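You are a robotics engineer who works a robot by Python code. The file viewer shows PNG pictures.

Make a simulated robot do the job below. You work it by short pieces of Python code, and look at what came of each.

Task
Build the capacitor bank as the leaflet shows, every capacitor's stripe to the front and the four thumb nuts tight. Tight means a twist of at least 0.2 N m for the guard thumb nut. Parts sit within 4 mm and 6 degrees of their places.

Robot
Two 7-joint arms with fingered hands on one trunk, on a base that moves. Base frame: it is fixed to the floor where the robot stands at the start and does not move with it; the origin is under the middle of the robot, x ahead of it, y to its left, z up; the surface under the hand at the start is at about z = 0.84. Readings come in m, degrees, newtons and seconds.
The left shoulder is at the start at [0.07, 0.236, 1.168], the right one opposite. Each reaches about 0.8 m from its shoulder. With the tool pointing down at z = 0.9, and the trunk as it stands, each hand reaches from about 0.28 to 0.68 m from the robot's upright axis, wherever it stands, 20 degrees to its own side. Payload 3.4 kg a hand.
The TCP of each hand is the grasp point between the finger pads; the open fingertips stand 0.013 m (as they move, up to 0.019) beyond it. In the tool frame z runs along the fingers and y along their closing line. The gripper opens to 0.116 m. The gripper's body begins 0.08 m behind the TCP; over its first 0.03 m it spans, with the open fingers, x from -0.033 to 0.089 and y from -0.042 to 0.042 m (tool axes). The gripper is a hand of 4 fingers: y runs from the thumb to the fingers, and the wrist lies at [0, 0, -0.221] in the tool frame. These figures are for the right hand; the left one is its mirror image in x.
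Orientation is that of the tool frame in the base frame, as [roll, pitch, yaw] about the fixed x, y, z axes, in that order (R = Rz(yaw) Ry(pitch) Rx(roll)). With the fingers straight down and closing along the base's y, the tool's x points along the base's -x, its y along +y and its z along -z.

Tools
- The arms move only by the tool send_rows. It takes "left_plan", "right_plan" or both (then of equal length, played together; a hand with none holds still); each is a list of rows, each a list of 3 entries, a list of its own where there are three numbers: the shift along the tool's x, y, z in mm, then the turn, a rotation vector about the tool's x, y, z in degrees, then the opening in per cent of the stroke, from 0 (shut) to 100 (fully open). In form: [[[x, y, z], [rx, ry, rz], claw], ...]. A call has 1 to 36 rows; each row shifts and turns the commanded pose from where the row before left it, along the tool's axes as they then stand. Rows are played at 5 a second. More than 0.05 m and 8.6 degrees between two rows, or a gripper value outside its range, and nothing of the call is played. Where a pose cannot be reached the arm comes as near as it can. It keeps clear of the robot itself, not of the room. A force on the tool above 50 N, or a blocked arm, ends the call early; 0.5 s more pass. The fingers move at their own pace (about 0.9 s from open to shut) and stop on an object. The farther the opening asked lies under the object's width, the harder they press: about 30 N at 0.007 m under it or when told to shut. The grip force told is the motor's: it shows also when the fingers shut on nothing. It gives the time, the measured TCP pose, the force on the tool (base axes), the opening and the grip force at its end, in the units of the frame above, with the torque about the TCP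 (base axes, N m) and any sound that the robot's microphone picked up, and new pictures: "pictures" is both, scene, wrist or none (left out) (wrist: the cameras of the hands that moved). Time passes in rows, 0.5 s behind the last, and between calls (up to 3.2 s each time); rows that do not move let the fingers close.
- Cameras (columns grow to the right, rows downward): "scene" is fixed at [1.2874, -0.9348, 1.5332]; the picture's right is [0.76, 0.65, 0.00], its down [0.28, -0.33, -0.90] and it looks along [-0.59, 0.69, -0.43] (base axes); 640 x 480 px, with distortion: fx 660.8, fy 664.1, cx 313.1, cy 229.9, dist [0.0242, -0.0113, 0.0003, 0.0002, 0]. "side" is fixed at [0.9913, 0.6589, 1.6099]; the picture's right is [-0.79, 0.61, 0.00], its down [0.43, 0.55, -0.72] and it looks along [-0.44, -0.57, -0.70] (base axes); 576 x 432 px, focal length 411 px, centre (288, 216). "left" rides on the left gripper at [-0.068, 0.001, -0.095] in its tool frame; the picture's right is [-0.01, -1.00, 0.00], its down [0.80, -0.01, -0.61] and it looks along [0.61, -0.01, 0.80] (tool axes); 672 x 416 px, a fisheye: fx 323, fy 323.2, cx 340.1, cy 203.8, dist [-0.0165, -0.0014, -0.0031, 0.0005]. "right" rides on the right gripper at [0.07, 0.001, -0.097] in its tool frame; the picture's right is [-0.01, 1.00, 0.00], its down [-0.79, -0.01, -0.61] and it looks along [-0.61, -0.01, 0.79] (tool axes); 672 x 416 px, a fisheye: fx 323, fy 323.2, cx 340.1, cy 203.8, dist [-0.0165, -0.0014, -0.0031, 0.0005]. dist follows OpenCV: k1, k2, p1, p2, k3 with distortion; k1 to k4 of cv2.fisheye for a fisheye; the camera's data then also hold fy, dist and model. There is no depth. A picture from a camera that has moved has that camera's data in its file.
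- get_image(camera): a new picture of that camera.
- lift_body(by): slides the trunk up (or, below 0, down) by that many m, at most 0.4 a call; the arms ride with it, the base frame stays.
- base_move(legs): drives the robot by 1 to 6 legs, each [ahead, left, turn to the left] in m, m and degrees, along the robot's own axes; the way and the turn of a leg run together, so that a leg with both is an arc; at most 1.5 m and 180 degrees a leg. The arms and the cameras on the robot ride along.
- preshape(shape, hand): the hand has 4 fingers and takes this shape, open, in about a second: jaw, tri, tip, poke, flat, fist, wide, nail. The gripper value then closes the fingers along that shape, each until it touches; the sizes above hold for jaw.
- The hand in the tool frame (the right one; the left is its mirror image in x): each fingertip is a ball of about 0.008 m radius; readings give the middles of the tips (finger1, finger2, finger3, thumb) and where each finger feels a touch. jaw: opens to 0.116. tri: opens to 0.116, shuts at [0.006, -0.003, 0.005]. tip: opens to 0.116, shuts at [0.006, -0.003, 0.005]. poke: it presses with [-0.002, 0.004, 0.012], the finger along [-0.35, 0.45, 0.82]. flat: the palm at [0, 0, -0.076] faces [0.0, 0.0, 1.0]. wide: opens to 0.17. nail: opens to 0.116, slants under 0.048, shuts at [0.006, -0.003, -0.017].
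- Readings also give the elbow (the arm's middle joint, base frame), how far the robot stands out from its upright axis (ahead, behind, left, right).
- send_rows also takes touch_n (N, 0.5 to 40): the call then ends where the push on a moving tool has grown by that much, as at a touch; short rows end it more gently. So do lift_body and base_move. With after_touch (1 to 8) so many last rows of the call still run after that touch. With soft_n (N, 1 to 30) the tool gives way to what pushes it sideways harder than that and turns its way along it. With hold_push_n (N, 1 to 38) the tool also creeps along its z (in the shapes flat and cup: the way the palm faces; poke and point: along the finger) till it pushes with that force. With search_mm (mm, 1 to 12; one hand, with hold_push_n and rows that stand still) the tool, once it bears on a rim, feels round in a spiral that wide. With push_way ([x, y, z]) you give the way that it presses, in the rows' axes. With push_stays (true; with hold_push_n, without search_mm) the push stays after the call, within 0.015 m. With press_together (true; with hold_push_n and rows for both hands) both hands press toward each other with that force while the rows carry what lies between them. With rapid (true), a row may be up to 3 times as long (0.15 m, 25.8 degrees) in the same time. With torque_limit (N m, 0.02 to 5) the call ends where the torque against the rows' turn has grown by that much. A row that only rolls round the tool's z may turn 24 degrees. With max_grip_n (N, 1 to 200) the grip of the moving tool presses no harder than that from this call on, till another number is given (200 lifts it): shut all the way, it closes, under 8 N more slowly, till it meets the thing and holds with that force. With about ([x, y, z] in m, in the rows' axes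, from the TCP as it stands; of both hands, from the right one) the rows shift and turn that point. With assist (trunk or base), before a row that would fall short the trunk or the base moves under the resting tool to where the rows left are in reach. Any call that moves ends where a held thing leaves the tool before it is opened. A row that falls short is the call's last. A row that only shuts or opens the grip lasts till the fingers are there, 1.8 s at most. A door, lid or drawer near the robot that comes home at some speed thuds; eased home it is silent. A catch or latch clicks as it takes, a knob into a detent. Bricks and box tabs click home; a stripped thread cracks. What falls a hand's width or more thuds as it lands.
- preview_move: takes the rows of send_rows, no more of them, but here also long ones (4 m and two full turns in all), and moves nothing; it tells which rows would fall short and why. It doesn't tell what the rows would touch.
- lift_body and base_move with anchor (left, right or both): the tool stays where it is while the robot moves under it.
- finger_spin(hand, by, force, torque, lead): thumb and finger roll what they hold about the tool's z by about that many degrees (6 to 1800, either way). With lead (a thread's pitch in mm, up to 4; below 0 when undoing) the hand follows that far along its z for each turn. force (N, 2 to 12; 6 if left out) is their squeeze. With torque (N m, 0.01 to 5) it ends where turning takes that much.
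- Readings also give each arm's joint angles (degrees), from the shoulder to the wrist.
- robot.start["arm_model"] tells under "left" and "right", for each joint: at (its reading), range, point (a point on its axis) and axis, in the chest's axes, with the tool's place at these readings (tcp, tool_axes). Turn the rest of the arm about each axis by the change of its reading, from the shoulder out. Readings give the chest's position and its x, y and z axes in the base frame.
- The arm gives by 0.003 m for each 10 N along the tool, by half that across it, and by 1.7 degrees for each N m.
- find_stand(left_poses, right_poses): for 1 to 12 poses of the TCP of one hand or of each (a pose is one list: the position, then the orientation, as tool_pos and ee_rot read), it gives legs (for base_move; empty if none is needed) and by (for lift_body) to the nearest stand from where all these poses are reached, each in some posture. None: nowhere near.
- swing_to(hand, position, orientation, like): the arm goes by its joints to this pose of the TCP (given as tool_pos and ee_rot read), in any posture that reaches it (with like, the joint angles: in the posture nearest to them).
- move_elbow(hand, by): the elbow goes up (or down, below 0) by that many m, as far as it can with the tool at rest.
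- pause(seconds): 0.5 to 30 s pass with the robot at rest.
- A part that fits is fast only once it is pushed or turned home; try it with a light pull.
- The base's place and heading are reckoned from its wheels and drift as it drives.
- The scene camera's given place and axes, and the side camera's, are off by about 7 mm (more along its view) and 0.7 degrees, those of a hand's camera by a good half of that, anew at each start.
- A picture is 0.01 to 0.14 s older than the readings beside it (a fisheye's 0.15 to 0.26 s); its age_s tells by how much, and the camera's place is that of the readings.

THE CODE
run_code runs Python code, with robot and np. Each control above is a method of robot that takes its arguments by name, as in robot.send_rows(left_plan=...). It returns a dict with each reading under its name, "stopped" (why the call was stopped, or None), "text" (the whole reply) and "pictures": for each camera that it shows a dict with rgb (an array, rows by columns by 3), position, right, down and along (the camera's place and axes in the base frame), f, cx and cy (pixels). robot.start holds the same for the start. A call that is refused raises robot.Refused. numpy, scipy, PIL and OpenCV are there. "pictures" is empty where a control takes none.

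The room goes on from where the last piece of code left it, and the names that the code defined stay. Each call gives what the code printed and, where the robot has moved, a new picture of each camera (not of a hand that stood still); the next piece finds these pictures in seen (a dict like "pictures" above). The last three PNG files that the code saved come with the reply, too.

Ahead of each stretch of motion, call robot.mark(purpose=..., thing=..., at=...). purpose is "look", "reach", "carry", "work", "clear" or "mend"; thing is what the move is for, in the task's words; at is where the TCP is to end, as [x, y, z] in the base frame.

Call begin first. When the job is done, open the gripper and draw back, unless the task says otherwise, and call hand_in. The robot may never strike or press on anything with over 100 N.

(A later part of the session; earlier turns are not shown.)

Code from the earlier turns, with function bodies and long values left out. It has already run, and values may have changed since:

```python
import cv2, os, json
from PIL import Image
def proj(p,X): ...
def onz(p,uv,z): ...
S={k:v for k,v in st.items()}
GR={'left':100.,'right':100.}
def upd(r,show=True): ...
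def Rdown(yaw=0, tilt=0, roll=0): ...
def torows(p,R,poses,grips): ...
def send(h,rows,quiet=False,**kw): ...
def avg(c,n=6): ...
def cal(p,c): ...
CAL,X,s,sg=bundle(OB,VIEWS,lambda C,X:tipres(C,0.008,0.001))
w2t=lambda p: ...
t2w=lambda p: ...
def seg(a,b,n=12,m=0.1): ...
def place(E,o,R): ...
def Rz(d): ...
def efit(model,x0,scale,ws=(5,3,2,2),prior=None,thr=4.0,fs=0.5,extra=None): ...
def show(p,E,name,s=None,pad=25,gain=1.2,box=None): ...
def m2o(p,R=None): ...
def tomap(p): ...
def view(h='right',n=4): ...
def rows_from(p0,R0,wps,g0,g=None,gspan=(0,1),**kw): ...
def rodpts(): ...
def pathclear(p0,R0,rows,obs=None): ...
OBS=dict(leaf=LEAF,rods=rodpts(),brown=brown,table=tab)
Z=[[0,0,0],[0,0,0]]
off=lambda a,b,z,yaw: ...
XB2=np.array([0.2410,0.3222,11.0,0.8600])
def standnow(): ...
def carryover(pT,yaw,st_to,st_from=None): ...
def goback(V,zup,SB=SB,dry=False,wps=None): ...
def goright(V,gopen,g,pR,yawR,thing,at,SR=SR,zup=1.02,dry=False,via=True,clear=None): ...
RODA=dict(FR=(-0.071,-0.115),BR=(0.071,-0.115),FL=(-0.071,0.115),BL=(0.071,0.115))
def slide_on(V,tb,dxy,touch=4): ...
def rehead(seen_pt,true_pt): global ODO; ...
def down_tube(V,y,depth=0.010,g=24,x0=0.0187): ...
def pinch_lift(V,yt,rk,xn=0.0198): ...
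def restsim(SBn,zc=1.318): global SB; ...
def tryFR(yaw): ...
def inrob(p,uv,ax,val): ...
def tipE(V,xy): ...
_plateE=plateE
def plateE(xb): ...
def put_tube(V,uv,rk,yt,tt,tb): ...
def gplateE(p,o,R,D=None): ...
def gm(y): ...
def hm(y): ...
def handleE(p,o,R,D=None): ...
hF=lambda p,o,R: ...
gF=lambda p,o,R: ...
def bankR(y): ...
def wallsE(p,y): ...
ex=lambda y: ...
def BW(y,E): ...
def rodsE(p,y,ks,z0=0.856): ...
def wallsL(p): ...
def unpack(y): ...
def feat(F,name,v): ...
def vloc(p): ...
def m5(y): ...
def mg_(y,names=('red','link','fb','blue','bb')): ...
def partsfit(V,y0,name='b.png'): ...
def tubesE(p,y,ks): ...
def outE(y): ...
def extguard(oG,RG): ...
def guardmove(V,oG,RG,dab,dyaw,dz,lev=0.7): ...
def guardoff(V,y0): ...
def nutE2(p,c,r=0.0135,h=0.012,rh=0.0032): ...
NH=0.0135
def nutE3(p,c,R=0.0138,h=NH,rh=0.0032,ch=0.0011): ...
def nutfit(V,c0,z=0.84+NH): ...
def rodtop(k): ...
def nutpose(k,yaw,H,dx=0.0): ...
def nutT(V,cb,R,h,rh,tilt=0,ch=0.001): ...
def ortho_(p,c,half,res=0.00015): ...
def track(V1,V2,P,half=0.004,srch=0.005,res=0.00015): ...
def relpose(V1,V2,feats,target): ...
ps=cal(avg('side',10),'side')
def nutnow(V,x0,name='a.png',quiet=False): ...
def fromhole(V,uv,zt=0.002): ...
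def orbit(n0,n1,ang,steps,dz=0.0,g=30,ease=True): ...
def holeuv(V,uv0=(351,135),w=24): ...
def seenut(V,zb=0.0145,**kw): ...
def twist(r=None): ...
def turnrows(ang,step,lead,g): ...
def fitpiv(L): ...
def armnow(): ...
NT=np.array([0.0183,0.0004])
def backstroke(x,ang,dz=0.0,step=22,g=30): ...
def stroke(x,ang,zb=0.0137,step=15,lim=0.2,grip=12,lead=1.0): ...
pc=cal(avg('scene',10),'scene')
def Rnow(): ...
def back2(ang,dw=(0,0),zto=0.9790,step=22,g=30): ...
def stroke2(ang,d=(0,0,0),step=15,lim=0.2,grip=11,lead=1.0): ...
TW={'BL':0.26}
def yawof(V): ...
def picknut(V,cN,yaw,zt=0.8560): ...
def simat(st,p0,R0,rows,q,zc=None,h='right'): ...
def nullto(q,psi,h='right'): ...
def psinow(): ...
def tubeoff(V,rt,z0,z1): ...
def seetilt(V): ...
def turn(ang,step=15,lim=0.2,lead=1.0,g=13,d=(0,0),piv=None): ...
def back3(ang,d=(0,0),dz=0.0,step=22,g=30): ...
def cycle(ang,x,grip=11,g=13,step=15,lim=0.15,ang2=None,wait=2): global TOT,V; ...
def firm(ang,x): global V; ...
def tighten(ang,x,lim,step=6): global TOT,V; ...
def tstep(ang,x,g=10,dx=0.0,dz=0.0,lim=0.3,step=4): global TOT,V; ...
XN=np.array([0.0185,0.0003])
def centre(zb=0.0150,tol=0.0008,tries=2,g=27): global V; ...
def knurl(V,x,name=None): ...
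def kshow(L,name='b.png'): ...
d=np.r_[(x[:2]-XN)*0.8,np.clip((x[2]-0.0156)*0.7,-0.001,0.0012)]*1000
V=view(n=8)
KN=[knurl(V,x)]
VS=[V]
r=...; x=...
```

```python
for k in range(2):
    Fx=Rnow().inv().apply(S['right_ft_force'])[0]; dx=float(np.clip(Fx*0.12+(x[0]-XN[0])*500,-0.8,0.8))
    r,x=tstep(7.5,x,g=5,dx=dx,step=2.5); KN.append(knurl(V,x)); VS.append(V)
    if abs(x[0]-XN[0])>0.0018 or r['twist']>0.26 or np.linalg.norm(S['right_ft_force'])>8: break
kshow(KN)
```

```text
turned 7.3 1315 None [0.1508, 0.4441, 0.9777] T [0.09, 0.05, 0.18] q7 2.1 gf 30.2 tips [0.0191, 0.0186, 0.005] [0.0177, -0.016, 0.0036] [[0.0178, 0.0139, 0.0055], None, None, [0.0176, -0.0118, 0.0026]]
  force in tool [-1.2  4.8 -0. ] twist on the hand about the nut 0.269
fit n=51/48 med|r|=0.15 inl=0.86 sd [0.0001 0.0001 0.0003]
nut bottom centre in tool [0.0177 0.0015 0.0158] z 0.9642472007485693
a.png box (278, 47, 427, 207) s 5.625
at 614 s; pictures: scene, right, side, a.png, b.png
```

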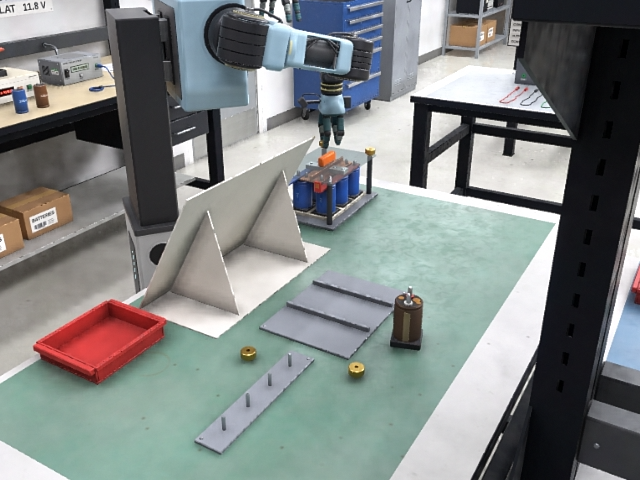

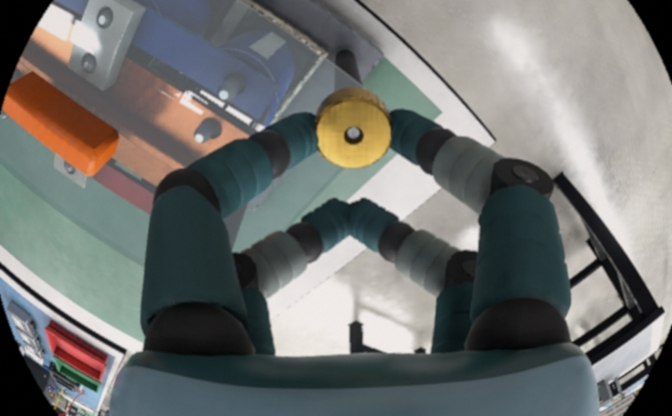

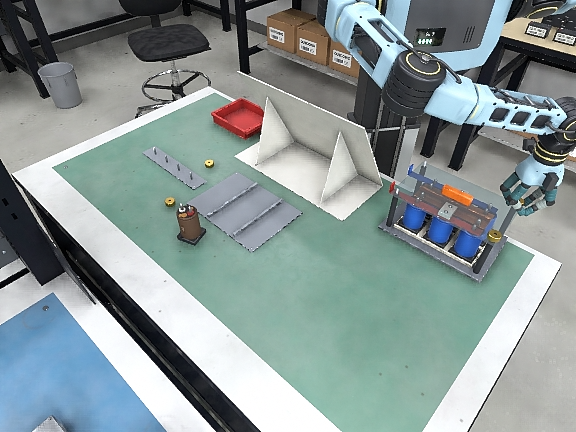

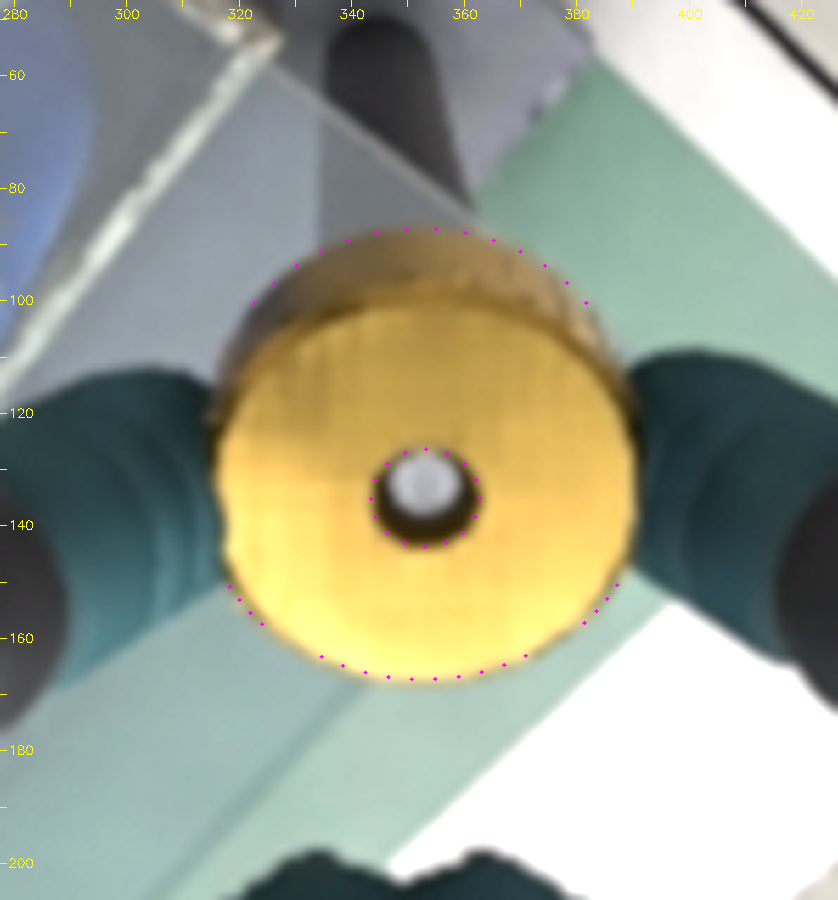

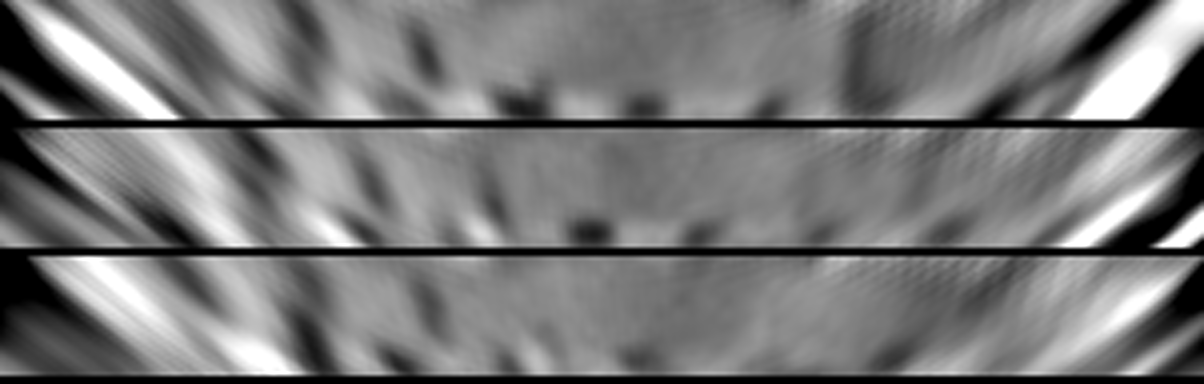

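```python
def confirm(n=2):
    ts=[]
    for i in range(n):
        r=robot.pause(seconds=0.5); upd(r,False); ts.append(twist(r))
    print('mean twist',np.mean(ts),r.get('right_touch'),[l for l in r['text'].split('\n') if 'sound' in l or 'heard' in l]); return np.mean(ts)
TW['FL']=confirm(2)
V=view()
ps2=cal(avg('side',10),'side'); pc2=cal(avg('scene',10),'scene')
xs=[]
for p1,p2 in((ps,ps2),(pc,pc2)):
    def f(p): return efit(lambda y:[(p,_plateE([y[0],y[1],y[2],XB2[3]]))],XB2[:3],[1e-3,1e-3,.3],ws=(3,2,1.5))
    a,b=f(p1),f(p2); print(a,b,b-a); xs.append(b-a)
```

```text
force in tool [-0.6  5.4 -0.1] twist on the hand about the nut 0.280
  force in tool [0.  5.7 0.3] twist on the hand about the nut 0.245
mean twist 0.2625382499137409 [[0.0183, 0.0142, 0.0048], None, None, [0.0182, -0.0126, 0.003]] []
fit n=259/276 med|r|=0.35 inl=0.68 sd [0.0002 0.0002 0.1771]
fit n=260/276 med|r|=0.31 inl=0.77 sd [0.0002 0.0002 0.1778]
[ 0.2403  0.3224 11.726 ] [ 0.2387  0.3232 12.1736] [-0.0015  0.0008  0.4476]
fit n=224/276 med|r|=0.65 inl=0.53 sd [0.0004 0.0006 0.3173]
fit n=220/276 med|r|=0.38 inl=0.62 sd [0.0003 0.0006 0.2694]
[ 0.2399  0.3288 11.2631] [ 0.2398  0.3302 11.2776] [-0.0001  0.0015  0.0146]
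at 615 s; pictures: scene, side
```

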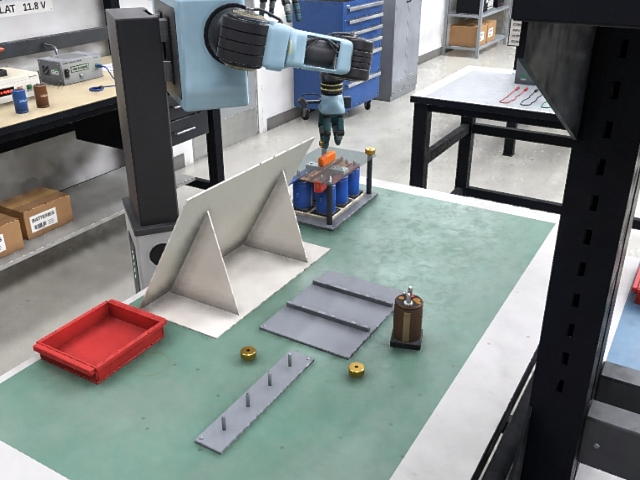

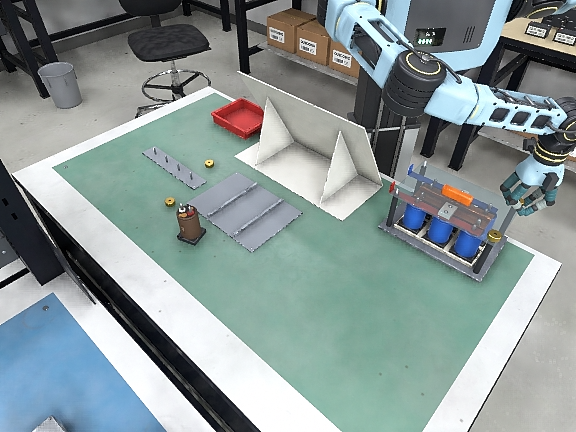

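```python
XB2=np.array([0.2393,0.3232,11.8,0.86]); print({k:w2t(rodtop(k)).round(4) for k in RODA})
def tabE(xb,s_,top,b=-0.139):
    L=[seg([s_*0.037,b,top],[s_*0.055,b,top],5,0.05),seg([s_*0.037,b,0.943],[s_*0.037,b,top],5,0.05),seg([s_*0.055,b,0.943],[s_*0.055,b,top],5,0.05)]
    return place(np.vstack(L),np.r_[xb[:2],0],Rz(xb[2]))
E=np.vstack([tabE(XB2,1,0.965),tabE(XB2,-1,0.965)])
show(ps2,E,'a.png',pad=18,s=14); show(pc2,E,'b.png',pad=18,s=14)
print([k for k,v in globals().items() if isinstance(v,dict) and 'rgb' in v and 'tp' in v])
for k in ['VB0','VB5','VG0','VF1','VG1','VGH','VN100']:
    v=globals()[k]; print(k,w2t(v['tp']).round(3),round(yawof(v)-11.3),proj(v,E[[2,17],:3]).round().tolist())
```

```text
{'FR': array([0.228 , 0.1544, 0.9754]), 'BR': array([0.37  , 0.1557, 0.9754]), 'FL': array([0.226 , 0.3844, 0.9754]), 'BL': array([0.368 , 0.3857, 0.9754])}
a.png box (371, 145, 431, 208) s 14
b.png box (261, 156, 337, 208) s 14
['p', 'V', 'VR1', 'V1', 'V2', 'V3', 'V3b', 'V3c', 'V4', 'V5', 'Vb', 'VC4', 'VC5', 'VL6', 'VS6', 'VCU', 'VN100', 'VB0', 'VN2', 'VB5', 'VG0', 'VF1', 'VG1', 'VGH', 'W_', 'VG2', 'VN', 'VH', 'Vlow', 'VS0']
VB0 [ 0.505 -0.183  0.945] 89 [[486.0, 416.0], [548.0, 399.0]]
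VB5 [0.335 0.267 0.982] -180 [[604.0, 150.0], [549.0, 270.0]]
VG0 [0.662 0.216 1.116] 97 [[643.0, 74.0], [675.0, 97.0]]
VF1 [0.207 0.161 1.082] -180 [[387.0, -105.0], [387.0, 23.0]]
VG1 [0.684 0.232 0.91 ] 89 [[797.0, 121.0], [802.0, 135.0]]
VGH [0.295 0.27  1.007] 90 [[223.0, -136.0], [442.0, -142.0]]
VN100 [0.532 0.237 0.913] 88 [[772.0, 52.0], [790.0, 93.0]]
at 615 s; pictures: a.png, b.png
```

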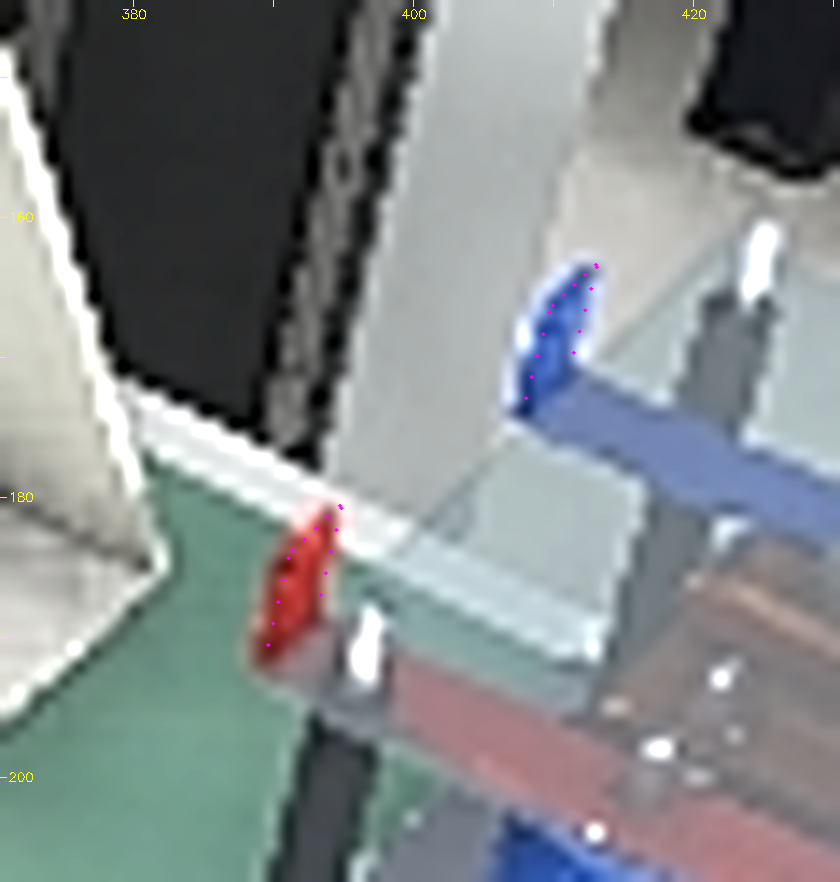

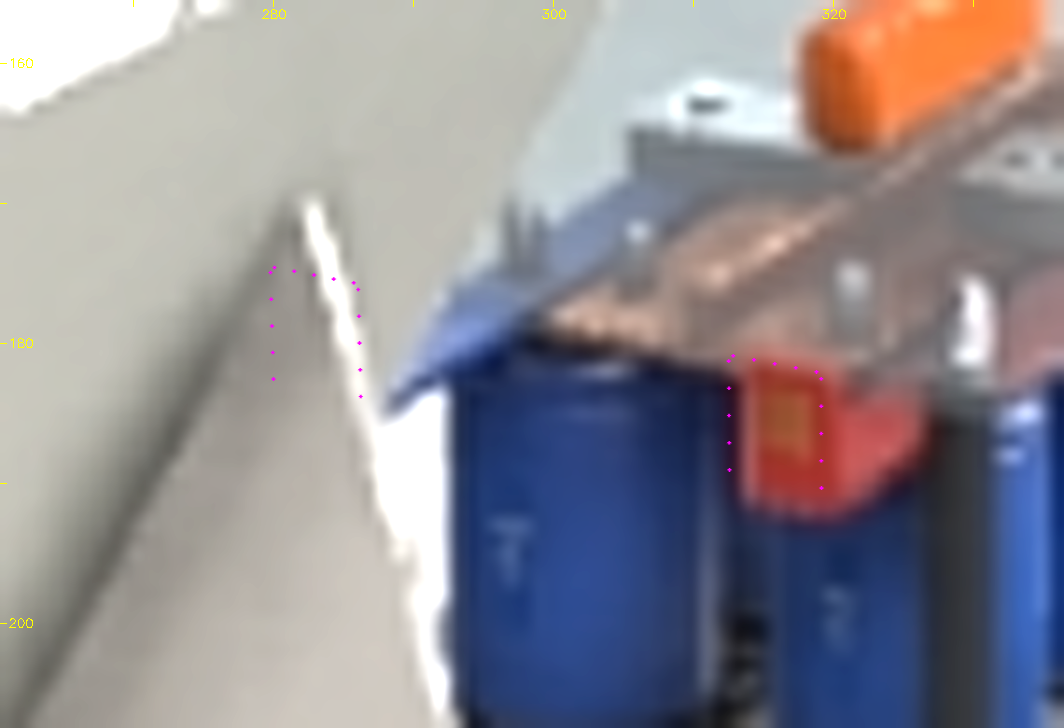

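```python
HN=np.array([0.0185,0.0004,0.001]); qseed=np.array([76.,20,-92,111,76,-87,-37])
def sweeptest(k,st,y0,y1,psis=(10,25),zc=1.317):
    p_,R_=nutpose(k,y0,-0.012); out=[]
    # walk from a mild heading to y0 so that the wrist winds the right way
    pm,Rm=nutpose(k,st[2]+20,-0.012); q0=simat(st,pm,Rm,orbit(NT,NT,st[2]+20-y0,12),qseed,zc)[-1,5:12]
    for psi in psis:
        q1=nullto(q0,psi); o=simat(st,p_,R_,orbit(NT,NT,y0-y1,18),q1,zc)
        print(k,st,'psi',o[[0,-1],1].round(),'clear',o[:,0].min().round(),'q0',o[0,5:12].round(),'q1',o[-1,5:12].round(),'q4max',o[:,8].max().round(),'err',o[:,12].max().round(1),'dist %.3f'%np.linalg.norm(w2t(rodtop(k))[:2]-st[:2]))
for st in[(0.09,-0.005,52),(0.05,-0.05,45),(0.05,-0.12,40),(0.05,-0.12,55)]: sweeptest('BR',st,175,-95)
for st in[(0.09,-0.005,52),(0.02,-0.05,52),(0.0,-0.10,50),(0.04,-0.12,60),(0.05,-0.12,45)]: sweeptest('FR',st,215,-5)
for k,y0,y1 in(('BR',175,-95),('FR',215,-5)):
    p_,R_=nutpose(k,y0,-0.012); pathclear(p_,R_,orbit(NT,NT,y0-y1,36,g=30),dict(leaf=OBS['leaf']))
```

```text
BR (0.09, -0.005, 52) psi [10. -9.] clear 30.0 q0 [  92.   39. -118.  135.   72.  -70. -115.] q1 [ 67.  51. -95. 138.  63. -86. 146.] q4max 138.0 err 0.1 dist 0.323
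BR (0.09, -0.005, 52) psi [24.  5.] clear 30.0 q0 [ 106.   32. -130.  135.   77.  -58. -111.] q1 [  86.   48. -114.  138.   68.  -75.  151.] q4max 138.0 err 0.1 dist 0.323
BR (0.05, -0.05, 45) psi [10. -5.] clear 30.0 q0 [  90.   30. -111.  117.   80.  -71. -132.] q1 [ 73.  39. -96. 120.  71. -83. 133.] q4max 120.0 err 0.0 dist 0.380
BR (0.05, -0.05, 45) psi [25. 23.] clear 30.0 q0 [ 103.   24. -124.  117.   88.  -59. -130.] q1 [ 102.   30. -124.  120.   85.  -61.  138.] q4max 120.0 err 0.0 dist 0.380
BR (0.05, -0.12, 40) psi [10.  3.] clear 30.0 q0 [  87.   11. -107.   94.   86.  -72. -142.] q1 [  82.   18. -102.   98.   81.  -77.  127.] q4max 98.0 err 0.0 dist 0.422
BR (0.05, -0.12, 40) psi [25. 54.] clear 30.0 q0 [  98.    7. -119.   94.   97.  -62. -142.] q1 [ 117.   -3. -139.   98.  122.  -42.  119.] q4max 98.0 err 0.1 dist 0.422
BR (0.05, -0.12, 55) psi [10. -1.] clear 30.0 q0 [  89.   33. -110.  110.   82.  -72. -131.] q1 [ 77.  41. -97. 114.  74. -80. 136.] q4max 114.0 err 0.0 dist 0.422
BR (0.05, -0.12, 55) psi [25. 30.] clear 30.0 q0 [ 102.   27. -124.  110.   91.  -60. -130.] q1 [ 107.   30. -130.  114.   92.  -55.  139.] q4max 114.0 err 0.0 dist 0.422
FR (0.09, -0.005, 52) psi [ 10. -19.] clear 45.0 q0 [  91.    7. -116.  133.   73.  -70. -124.] q1 [ 64.  23. -98. 134.  60. -94.  78.] q4max 134.0 err 0.1 dist 0.211
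FR (0.09, -0.005, 52) psi [25.  3.] clear 92.0 q0 [ 104.    0. -121.  133.   79.  -58. -121.] q1 [  85.   18. -113.  134.   70.  -76.   86.] q4max 134.0 err 0.2 dist 0.211
FR (0.02, -0.05, 52) psi [ 10. -10.] clear 55.0 q0 [  90.   21. -114.  128.   75.  -71. -144.] q1 [ 70.  32. -96. 127.  66. -87.  63.] q4max 128.0 err 0.2 dist 0.292
FR (0.02, -0.05, 52) psi [25. 13.] clear 93.0 q0 [ 104.   14. -124.  128.   82.  -58. -141.] q1 [  93.   26. -116.  127.   77.  -68.   69.] q4max 128.0 err 0.1 dist 0.292
FR (0.0, -0.1, 50) psi [10. -4.] clear 69.0 q0 [  89.   17. -111.  115.   80.  -71. -156.] q1 [ 76.  25. -98. 113.  73. -82.  55.] q4max 115.0 err 0.1 dist 0.342
FR (0.0, -0.1, 50) psi [24. 26.] clear 93.0 q0 [ 101.   12. -121.  115.   88.  -60. -154.] q1 [ 102.   16. -122.  113.   90.  -59.   59.] q4max 115.0 err 0.0 dist 0.342
FR (0.04, -0.12, 60) psi [10. -5.] clear 65.0 q0 [  90.   20. -112.  118.   79.  -71. -144.] q1 [ 75.  29. -98. 118.  71. -83.  66.] q4max 118.0 err 0.1 dist 0.333
FR (0.04, -0.12, 60) psi [25. 23.] clear 93.0 q0 [ 102.   14. -122.  118.   87.  -59. -143.] q1 [ 101.   20. -122.  118.   86.  -61.   71.] q4max 118.0 err 0.1 dist 0.333
FR (0.05, -0.12, 45) psi [10. -1.] clear 73.0 q0 [  88.    1. -109.  104.   84.  -72. -155.] q1 [  79.    8. -101.  103.   77.  -80.   58.] q4max 104.0 err 0.1 dist 0.327
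FR (0.05, -0.12, 45) psi [25. 39.] clear 93.0 q0 [ 100.   -4. -117.  104.   93.  -61. -155.] q1 [ 109.   -6. -126.  103.  105.  -50.   57.] q4max 104.0 err 0.1 dist 0.327
clearance mm,row,sphere {'leaf': (13, 34, 30)}
clearance mm,row,sphere {'leaf': (69, 33, 3)}
at 615 s; pictures: none, as the robot has not moved
```

```python
n=w2t(X['N3']); a,b,z,yw=off(n[0],n[1],0.895,10); SR=(0.05,-0.12,5)
print(carryover((a,b,z),yw,SR),yawof(V)-11.3)
via=[(t2w([0.44,0.33,1.025]),Rdown(60),0.10)]
q=goright(V,30,35,(a,b,z),yw,'thumb nut',X['N3'],SR=SR,zup=1.015,dry=True,via=via)
```

```text
(array([0.6024, 0.1549, 0.895 ]), np.float64(56.275285440708174)) 39.33407296036485
clearance mm,row,sphere {'leaf': (142, 9, 28), 'rods': (17, 0, 12), 'brown': (298, 13, 15), 'table': (38, 13, 12)}
arm clearance mm 113 row 0 Dmax 0.505 q end [  72.   60. -104.   96.   77.  -62.  -54.] psi 12 elbow [ 0.5834 -0.1117  1.2632]
14 [0.6024 0.1549 0.895 ] 56.275285440708174
drive: leaflet clearance 58 tcp path [[0.6, 0.147, 0.895], [0.62, -0.003, 0.895], [0.607, -0.154, 0.895], [0.561, -0.299, 0.895]] [ 0.513 -0.388  0.895] column a max 0.141
at 615 s; pictures: scene, side
```

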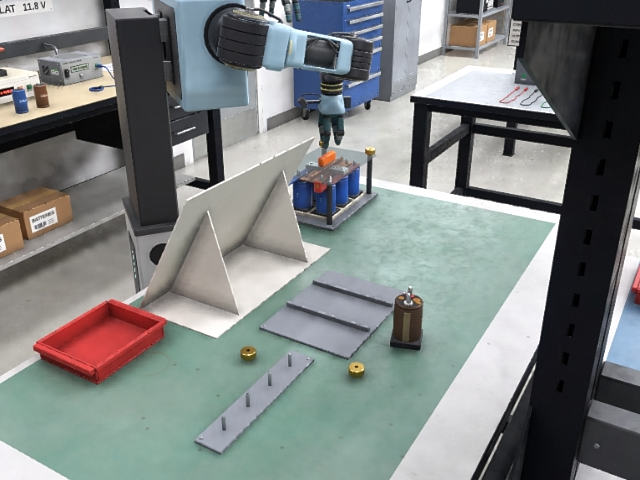

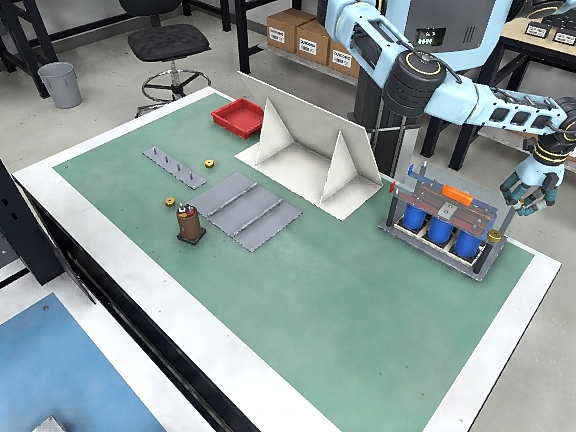

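```python
r=goright(V,30,35,(a,b,z),yw,'thumb nut',X['N3'],SR=SR,zup=1.015,via=via,clear='thumb nut')
V=view(); print(w2t(V['tp']),yawof(V)-11.3)
Image.fromarray(cv2.resize(V['rgb'],None,fx=1.8,fy=1.8,interpolation=cv2.INTER_CUBIC)).save('b.png')
print(proj(V,X['N3'][None]))
```

```text
clearance mm,row,sphere {'leaf': (142, 9, 28), 'rods': (17, 0, 12), 'brown': (298, 13, 15), 'table': (38, 13, 12)}
arm clearance mm 113 row 0 Dmax 0.505 q end [  72.   60. -104.   96.   77.  -62.  -54.] psi 12 elbow [ 0.5834 -0.1117  1.2632]
14 [0.6024 0.1549 0.895 ] 56.275285440708174
drive: leaflet clearance 58 tcp path [[0.6, 0.147, 0.895], [0.62, -0.003, 0.895], [0.607, -0.154, 0.895], [0.561, -0.299, 0.895]] [ 0.513 -0.388  0.895] column a max 0.141
t 620.9 stopped None
right pos [0.5575, 0.2895, 0.8911] rot [179.9, 0.1, -110.8] F [-0.2, -1.5, 0.2] T [0.03, -0.03, 0.0] w 0.0392 gf 0.2 q [69.7, 60.2, -101.7, 95.9, 75.6, -62.0, -53.7] elb [0.6035, 0.0238, 1.26]
  > right joints allow a turn about the tool's z of: [230.0, -120.0]
t 623.6 stopped None
leg [-0.0895 -0.0885] -46.28917219236588 now [ 0.0524 -0.1193  0.    ] 4.3752854407081685 [0.493, 0.263, 0.581, 0.526] [0.0898, -0.1025, 1.3228]
right pos [0.6023, -0.264, 0.8922] rot [179.9, 0.1, -158.3] F [-0.8, 0.3, -0.2] T [-0.01, 0.01, -0.03] w 0.0392 gf 0.0 q [69.8, 60.1, -101.7, 95.7, 75.6, -62.0, -53.6] elb [0.4348, -0.4776, 1.2648]
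ODO [-0.0084 -0.0013 -1.5071] (np.float64(0.052400349891302225), np.float64(-0.11930102874616473), np.float64(5.0928554407081705), 1.3228)
[ 0.5207 -0.3892  0.8932] 8.73341352122462
[[357.9403 101.6481]]
at 624 s; pictures: scene, right, left, side, b.png
```

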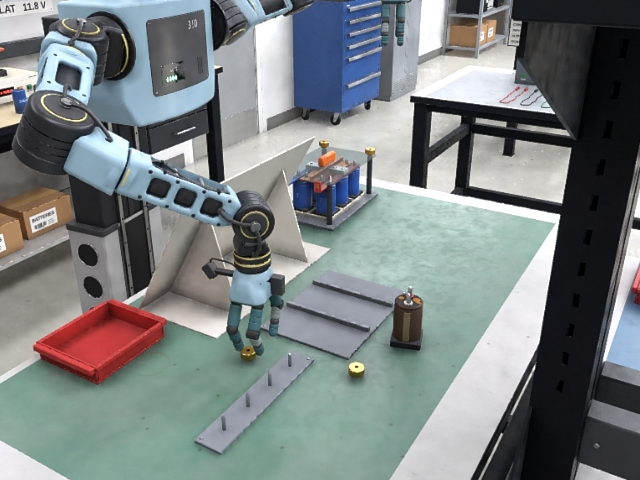

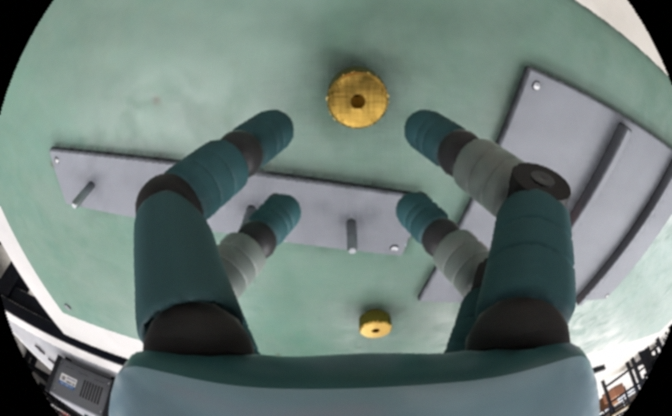

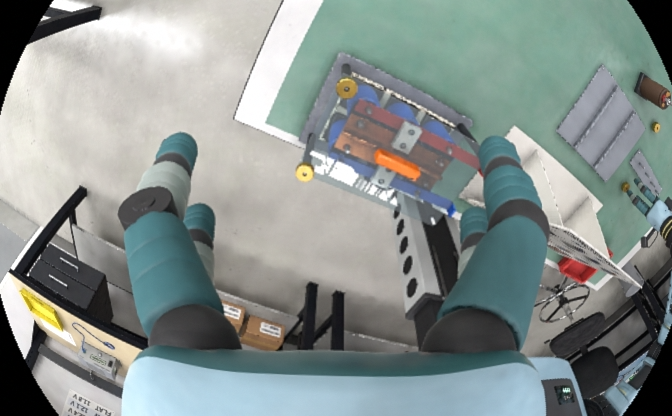

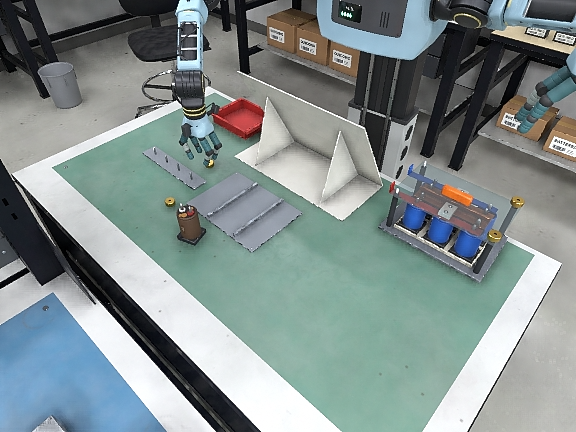

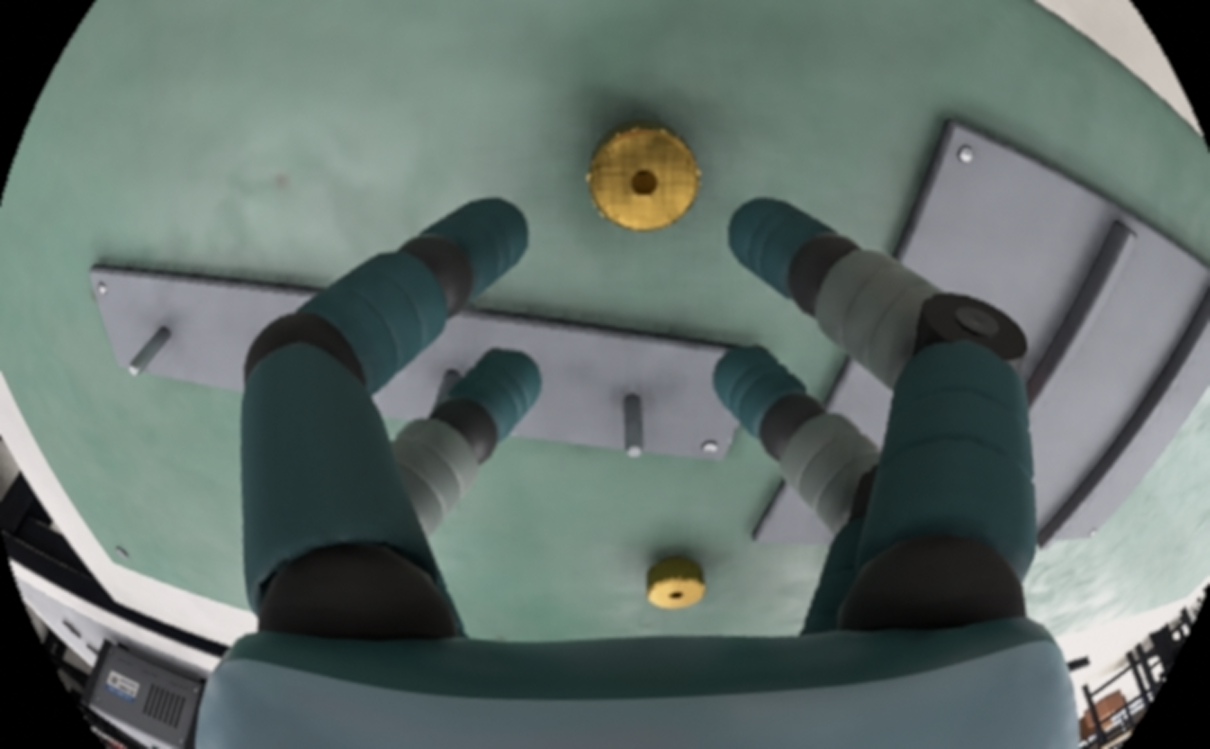

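```python
uv=holeuv(V,(357,101)); cN=nutfit(V,onz(V,uv,0.84+NH)); print('rack edge',w2t(onz(V,[[270,172],[340,180],[415,191]],0.84)))
N4seen=onz(V,[375.3,330.3],0.84+NH); print('N4',w2t(N4seen),w2t(X['N4']))
tR=Rdown(10+11.3); tp=cN-tR.apply([0.0186,0.0003,0]); print(w2t(tp+tR.apply([-0.027,0.028,0])),w2t(tp+tR.apply([-0.027,-0.028,0])))
def picknut(V,cN,yaw,zt=0.8562,gain=0.9):
    tR=Rdown(yaw+11.3); tp=cN-tR.apply([0.0186,0.0003,0]); d=(tp-V['tp'])*gain; dz=V['tp'][2]-zt; print('shift',d[:2]*1000,'dz',dz)
    poses=[(V['tp']+np.r_[d[:2]*f,-dz*g],tR) for f,g in[(0.6,0.15),(1,0.4),(1,0.65),(1,0.85),(1,1),(1,1)]]
    return send('right',torows(V['tp'],V['tR'],poses,[GR['right']]*6),touch_n=4)
def pinchup(x):
    d=np.r_[(x[:2]-[0.0186,0.0003])*800,np.clip((x[2]-0.0153)*600,-1,1)]; print(d); assert abs(d).max()<3.5
    r=send('right',[[[*map(float,d)],[0,0,0],31],Z+[22],Z+[13],Z+[13],Z+[13]],max_grip_n=10); print(S['right_fingertips'],r.get('right_touch')); return r
r=picknut(V,cN,10)
V=view(); x=seenut(V,0.0155,quiet=True)
if not r['stopped']:
    r=pinchup(x); V=view(); x=seenut(V,0.0155)
```

```text
fit n=38/38 med|r|=0.16 inl=0.97 sd [0.0001 0.0001 0.0001 0.0001]
nut [ 0.5027 -0.3872  0.8535] R [0.0138 0.0033] in tool [0.0176 0.0047 0.0396]
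rack edge [[ 0.555  -0.4276  0.84  ]
 [ 0.5551 -0.3877  0.84  ]
 [ 0.5562 -0.3428  0.84  ]]
N4 [ 0.6925 -0.3377  0.8535] [ 0.6857 -0.337   0.8558]
[ 0.5428 -0.352   0.8535] [ 0.5525 -0.4071  0.8535]
shift [-0.5661  4.4566] dz 0.03697968446161248
t 625.6 stopped None
right pos [0.601, -0.2602, 0.8553] rot [179.9, -0.2, -157.0] F [-0.5, -0.3, -0.1] T [-0.05, -0.01, -0.01] w 0.0392 gf 0.1 q [65.7, 55.8, -102.4, 89.8, 74.3, -57.9, -55.4] elb [0.4399, -0.4616, 1.2444]
  > right joints allow a turn about the tool's z of: [230.0, -110.0]
fit n=50/48 med|r|=0.19 inl=0.88 sd [0.0002 0.0001 0.0004]
nut bottom centre in tool [0.0176 0.001  0.017 ] z 0.83914073806282
[-0.7831  0.5514  0.997 ]
t 627.3 stopped None
right pos [0.6015, -0.2586, 0.8535] rot [179.9, -0.1, -156.9] F [0.1, -0.4, 0.4] T [0.0, -0.01, 0.01] w 0.0228 gf 9.7 q [65.5, 55.5, -102.3, 89.5, 74.3, -57.8, -55.4] elb [0.4424, -0.4577, 1.246]
  > right joints allow a turn about the tool's z of: [230.0, -110.0]
[[0.019, 0.018, 0.0043], [-0.0189, 0.006, 0.0002], [-0.0188, -0.0078, 0.0005], [0.0185, -0.0186, 0.004]] [[0.0184, 0.0129, 0.0037], None, None, [0.0179, -0.0134, 0.0042]]
fit n=45/48 med|r|=0.20 inl=0.87 sd [0.0002 0.0001 0.0004]
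nut bottom centre in tool [0.0188 0.0001 0.0141] z 0.8412012583455808
a.png box (274, 45, 424, 207) s 5.555555555555555
at 627 s; pictures: scene, right, side, a.png
```

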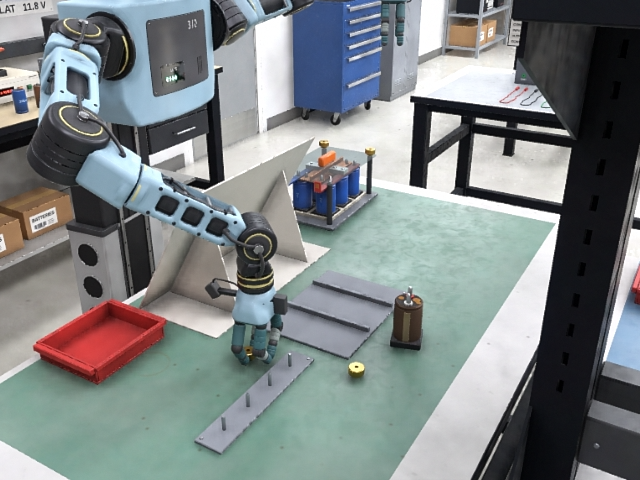

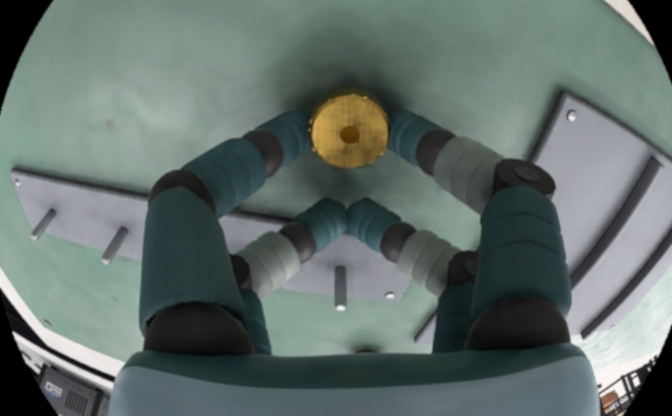

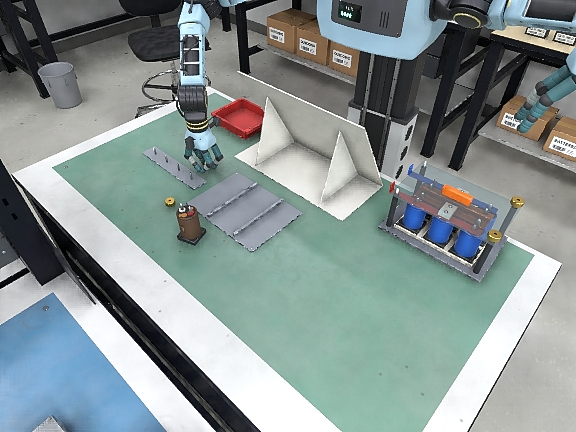

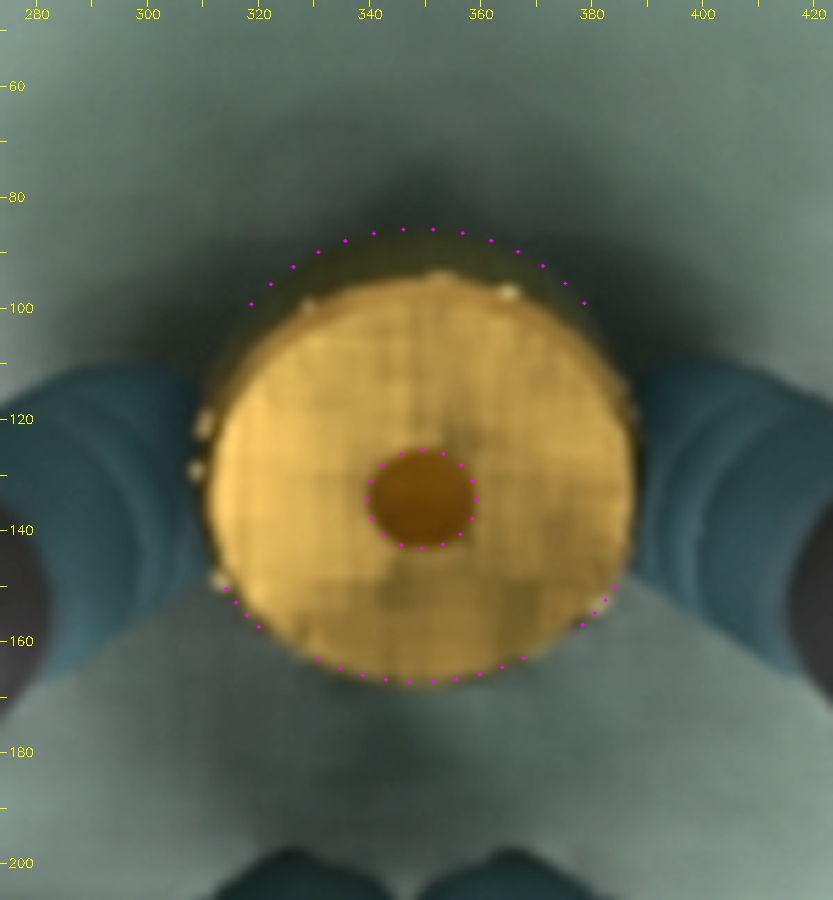

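```python
HN=np.array([x[0],x[1],0.001]); SBR=(0.052,-0.119,48); OBS['rods']=rodpts()
wl=[(np.r_[V['tp'][:2],0.90],V['tR'],0.03),(V['tp']*[1,1,0]+[0,0,1.025],Rdown(62+11.3))]
q=goback(V,1.025,SB=SBR,dry=True,wps=wl)
pT,yT=carryover(w2t(wl[-1][0]),62,standnow()[:3],SBR); print(pT,yT)
tp,tR=nutpose('BR',175,0.042,0.007)
w2=[(t2w([0.49,0.17,1.035]),Rdown(145+11.3),0.08),(tp,tR)]
rows=rows_from(t2w(pT),Rdown(yT+11.3),w2,13,w=8.2,v=0.04); pathclear(t2w(pT),Rdown(yT+11.3),rows,OBS); o=simat(SBR,t2w(pT),Rdown(yT+11.3),rows,q); print(len(rows),o[:,0].min(),o[-1].round())
p_,R_=nutpose('BR',175,-0.012); sw=orbit(NT,NT,243,18); o2=simat(SBR,p_,R_,sw,o[-1,5:12]); print(o2[[0,6,12,-1]].round()); pathclear(p_,R_,sw,dict(leaf=OBS['leaf']))
```

```text
clearance mm,row,sphere {'leaf': (77, 1, 27), 'rods': (504, 5, 9), 'brown': (181, 0, 30), 'table': (56, 0, 7)}
arm clearance mm 56 row 0 Dmax 0.438 q end [  84.   69.  -96.  109.   84.  -80. -106.] psi 4 elbow [ 0.2944 -0.5815  1.3032]
drive: leaflet clearance 83 tcp path [[0.513, -0.385, 1.025], [0.557, -0.286, 1.025], [0.58, -0.181, 1.025], [0.581, -0.072, 1.025]] [ 0.57  -0.001  1.025] column a max 0.100
[0.5764 0.0041 1.025 ] 104.80714455929183
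clearance mm,row,sphere {'leaf': (46, 10, 21), 'rods': (46, 8, 6), 'brown': (223, 0, 12), 'table': (168, 0, 18)}
11 57.11489754821307 [  61.    1.  517.  -90. 1294.   85.   25.  -97.  106.   83.  -83. -135.    0.]
[[  51.    1.  513.  -91. 1270.   80.   24. -101.  103.   78.  -78. -137.    0.]
 [  66.   -3.  509.  -91. 1254.   76.   24.  -95.   98.   76.  -81.  -63.    0.]
 [  51.   -9.  516. -115. 1236.   71.   29.  -89.  100.   72.  -85.   19.    0.]
 [  31.  -16.  514. -133. 1212.   63.   31.  -83.  106.   67.  -90.  100.    0.]]
clearance mm,row,sphere {'leaf': (20, 17, 30)}
at 627 s; pictures: scene, side
```

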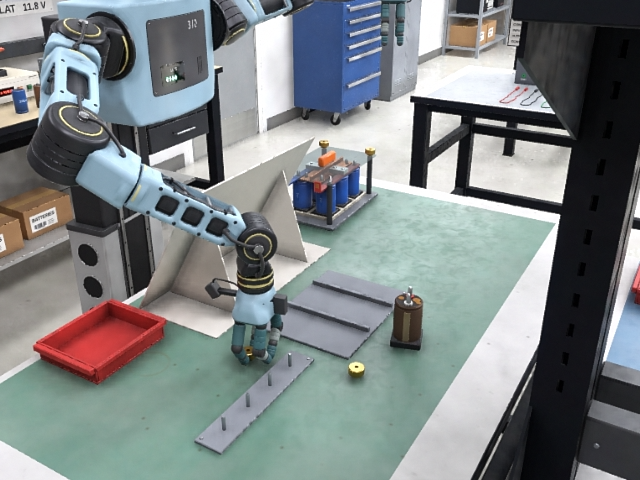

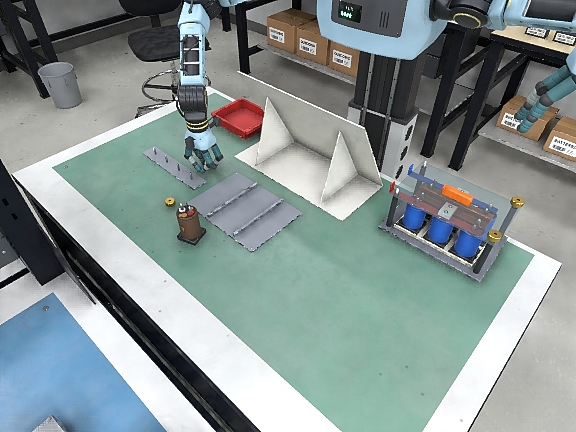

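```python
robot.mark(purpose='carry',thing='thumb nut',at=[float(v) for v in m2o(nutpose('BR',175,0)[0])])
r=goback(V,1.025,SB=SBR,wps=wl)
assert not r['stopped']
V=view(); print(w2t(V['tp']),yawof(V)-11.3); x=seenut(V,0.0145,quiet=True)
Image.fromarray(cv2.resize(V['rgb'],None,fx=1.8,fy=1.8,interpolation=cv2.INTER_CUBIC)).save('b.png')
lf=tomap(cal(avg('left',8),'left')); show(lf,plateE(XB2),'a.png')
```

```text
clearance mm,row,sphere {'leaf': (77, 1, 27), 'rods': (504, 5, 9), 'brown': (181, 0, 30), 'table': (56, 0, 7)}
arm clearance mm 56 row 0 Dmax 0.438 q end [  84.   69.  -96.  109.   84.  -80. -106.] psi 4 elbow [ 0.2944 -0.5815  1.3032]
drive: leaflet clearance 83 tcp path [[0.513, -0.385, 1.025], [0.557, -0.286, 1.025], [0.58, -0.181, 1.025], [0.581, -0.072, 1.025]] [ 0.57  -0.001  1.025] column a max 0.100
t 629.9 stopped None
right pos [0.6027, -0.2588, 1.024] rot [-179.7, -0.2, -105.5] F [-0.3, -0.9, -1.1] T [0.0, 0.02, 0.0] w 0.0224 gf 10.5 q [85.3, 67.9, -97.3, 108.8, 84.1, -79.5, -105.4] elb [0.4218, -0.502, 1.3041]
  > right joints allow a turn about the tool's z of: [270.0, -60.0]
t 632.5 stopped None
leg [-0.0003  0.0005] 42.81999055645876 now [ 0.0527 -0.1194  0.    ] 49.792855440708166 [0.504, 0.263, 0.58, 0.545] [0.0881, -0.1031, 1.3184]
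right pos [0.5599, 0.1497, 1.0247] rot [-179.8, -0.2, -60.5] F [0.5, -0.3, -0.8] T [0.01, -0.02, 0.02] w 0.0226 gf 10.0 q [85.3, 67.8, -97.3, 108.7, 84.1, -79.5, -105.3] elb [0.6032, -0.148, 1.3048]
ODO [-0.0071 -0.0003 -2.1895] (np.float64(0.052692886407450526), np.float64(-0.11936752977412526), np.float64(49.11047544070817), 1.3184)
[0.5711 0.0148 1.0244] 106.00893681628526
fit n=51/48 med|r|=0.15 inl=0.78 sd [0.0002 0.0001 0.0004]
nut bottom centre in tool [0.0185 0.0001 0.0144] z 1.0100161380173927
a.png box (484, 17, 626, 222) s 4.390243902439025
at 632 s; pictures: scene, right, left, side, b.png, a.png
```

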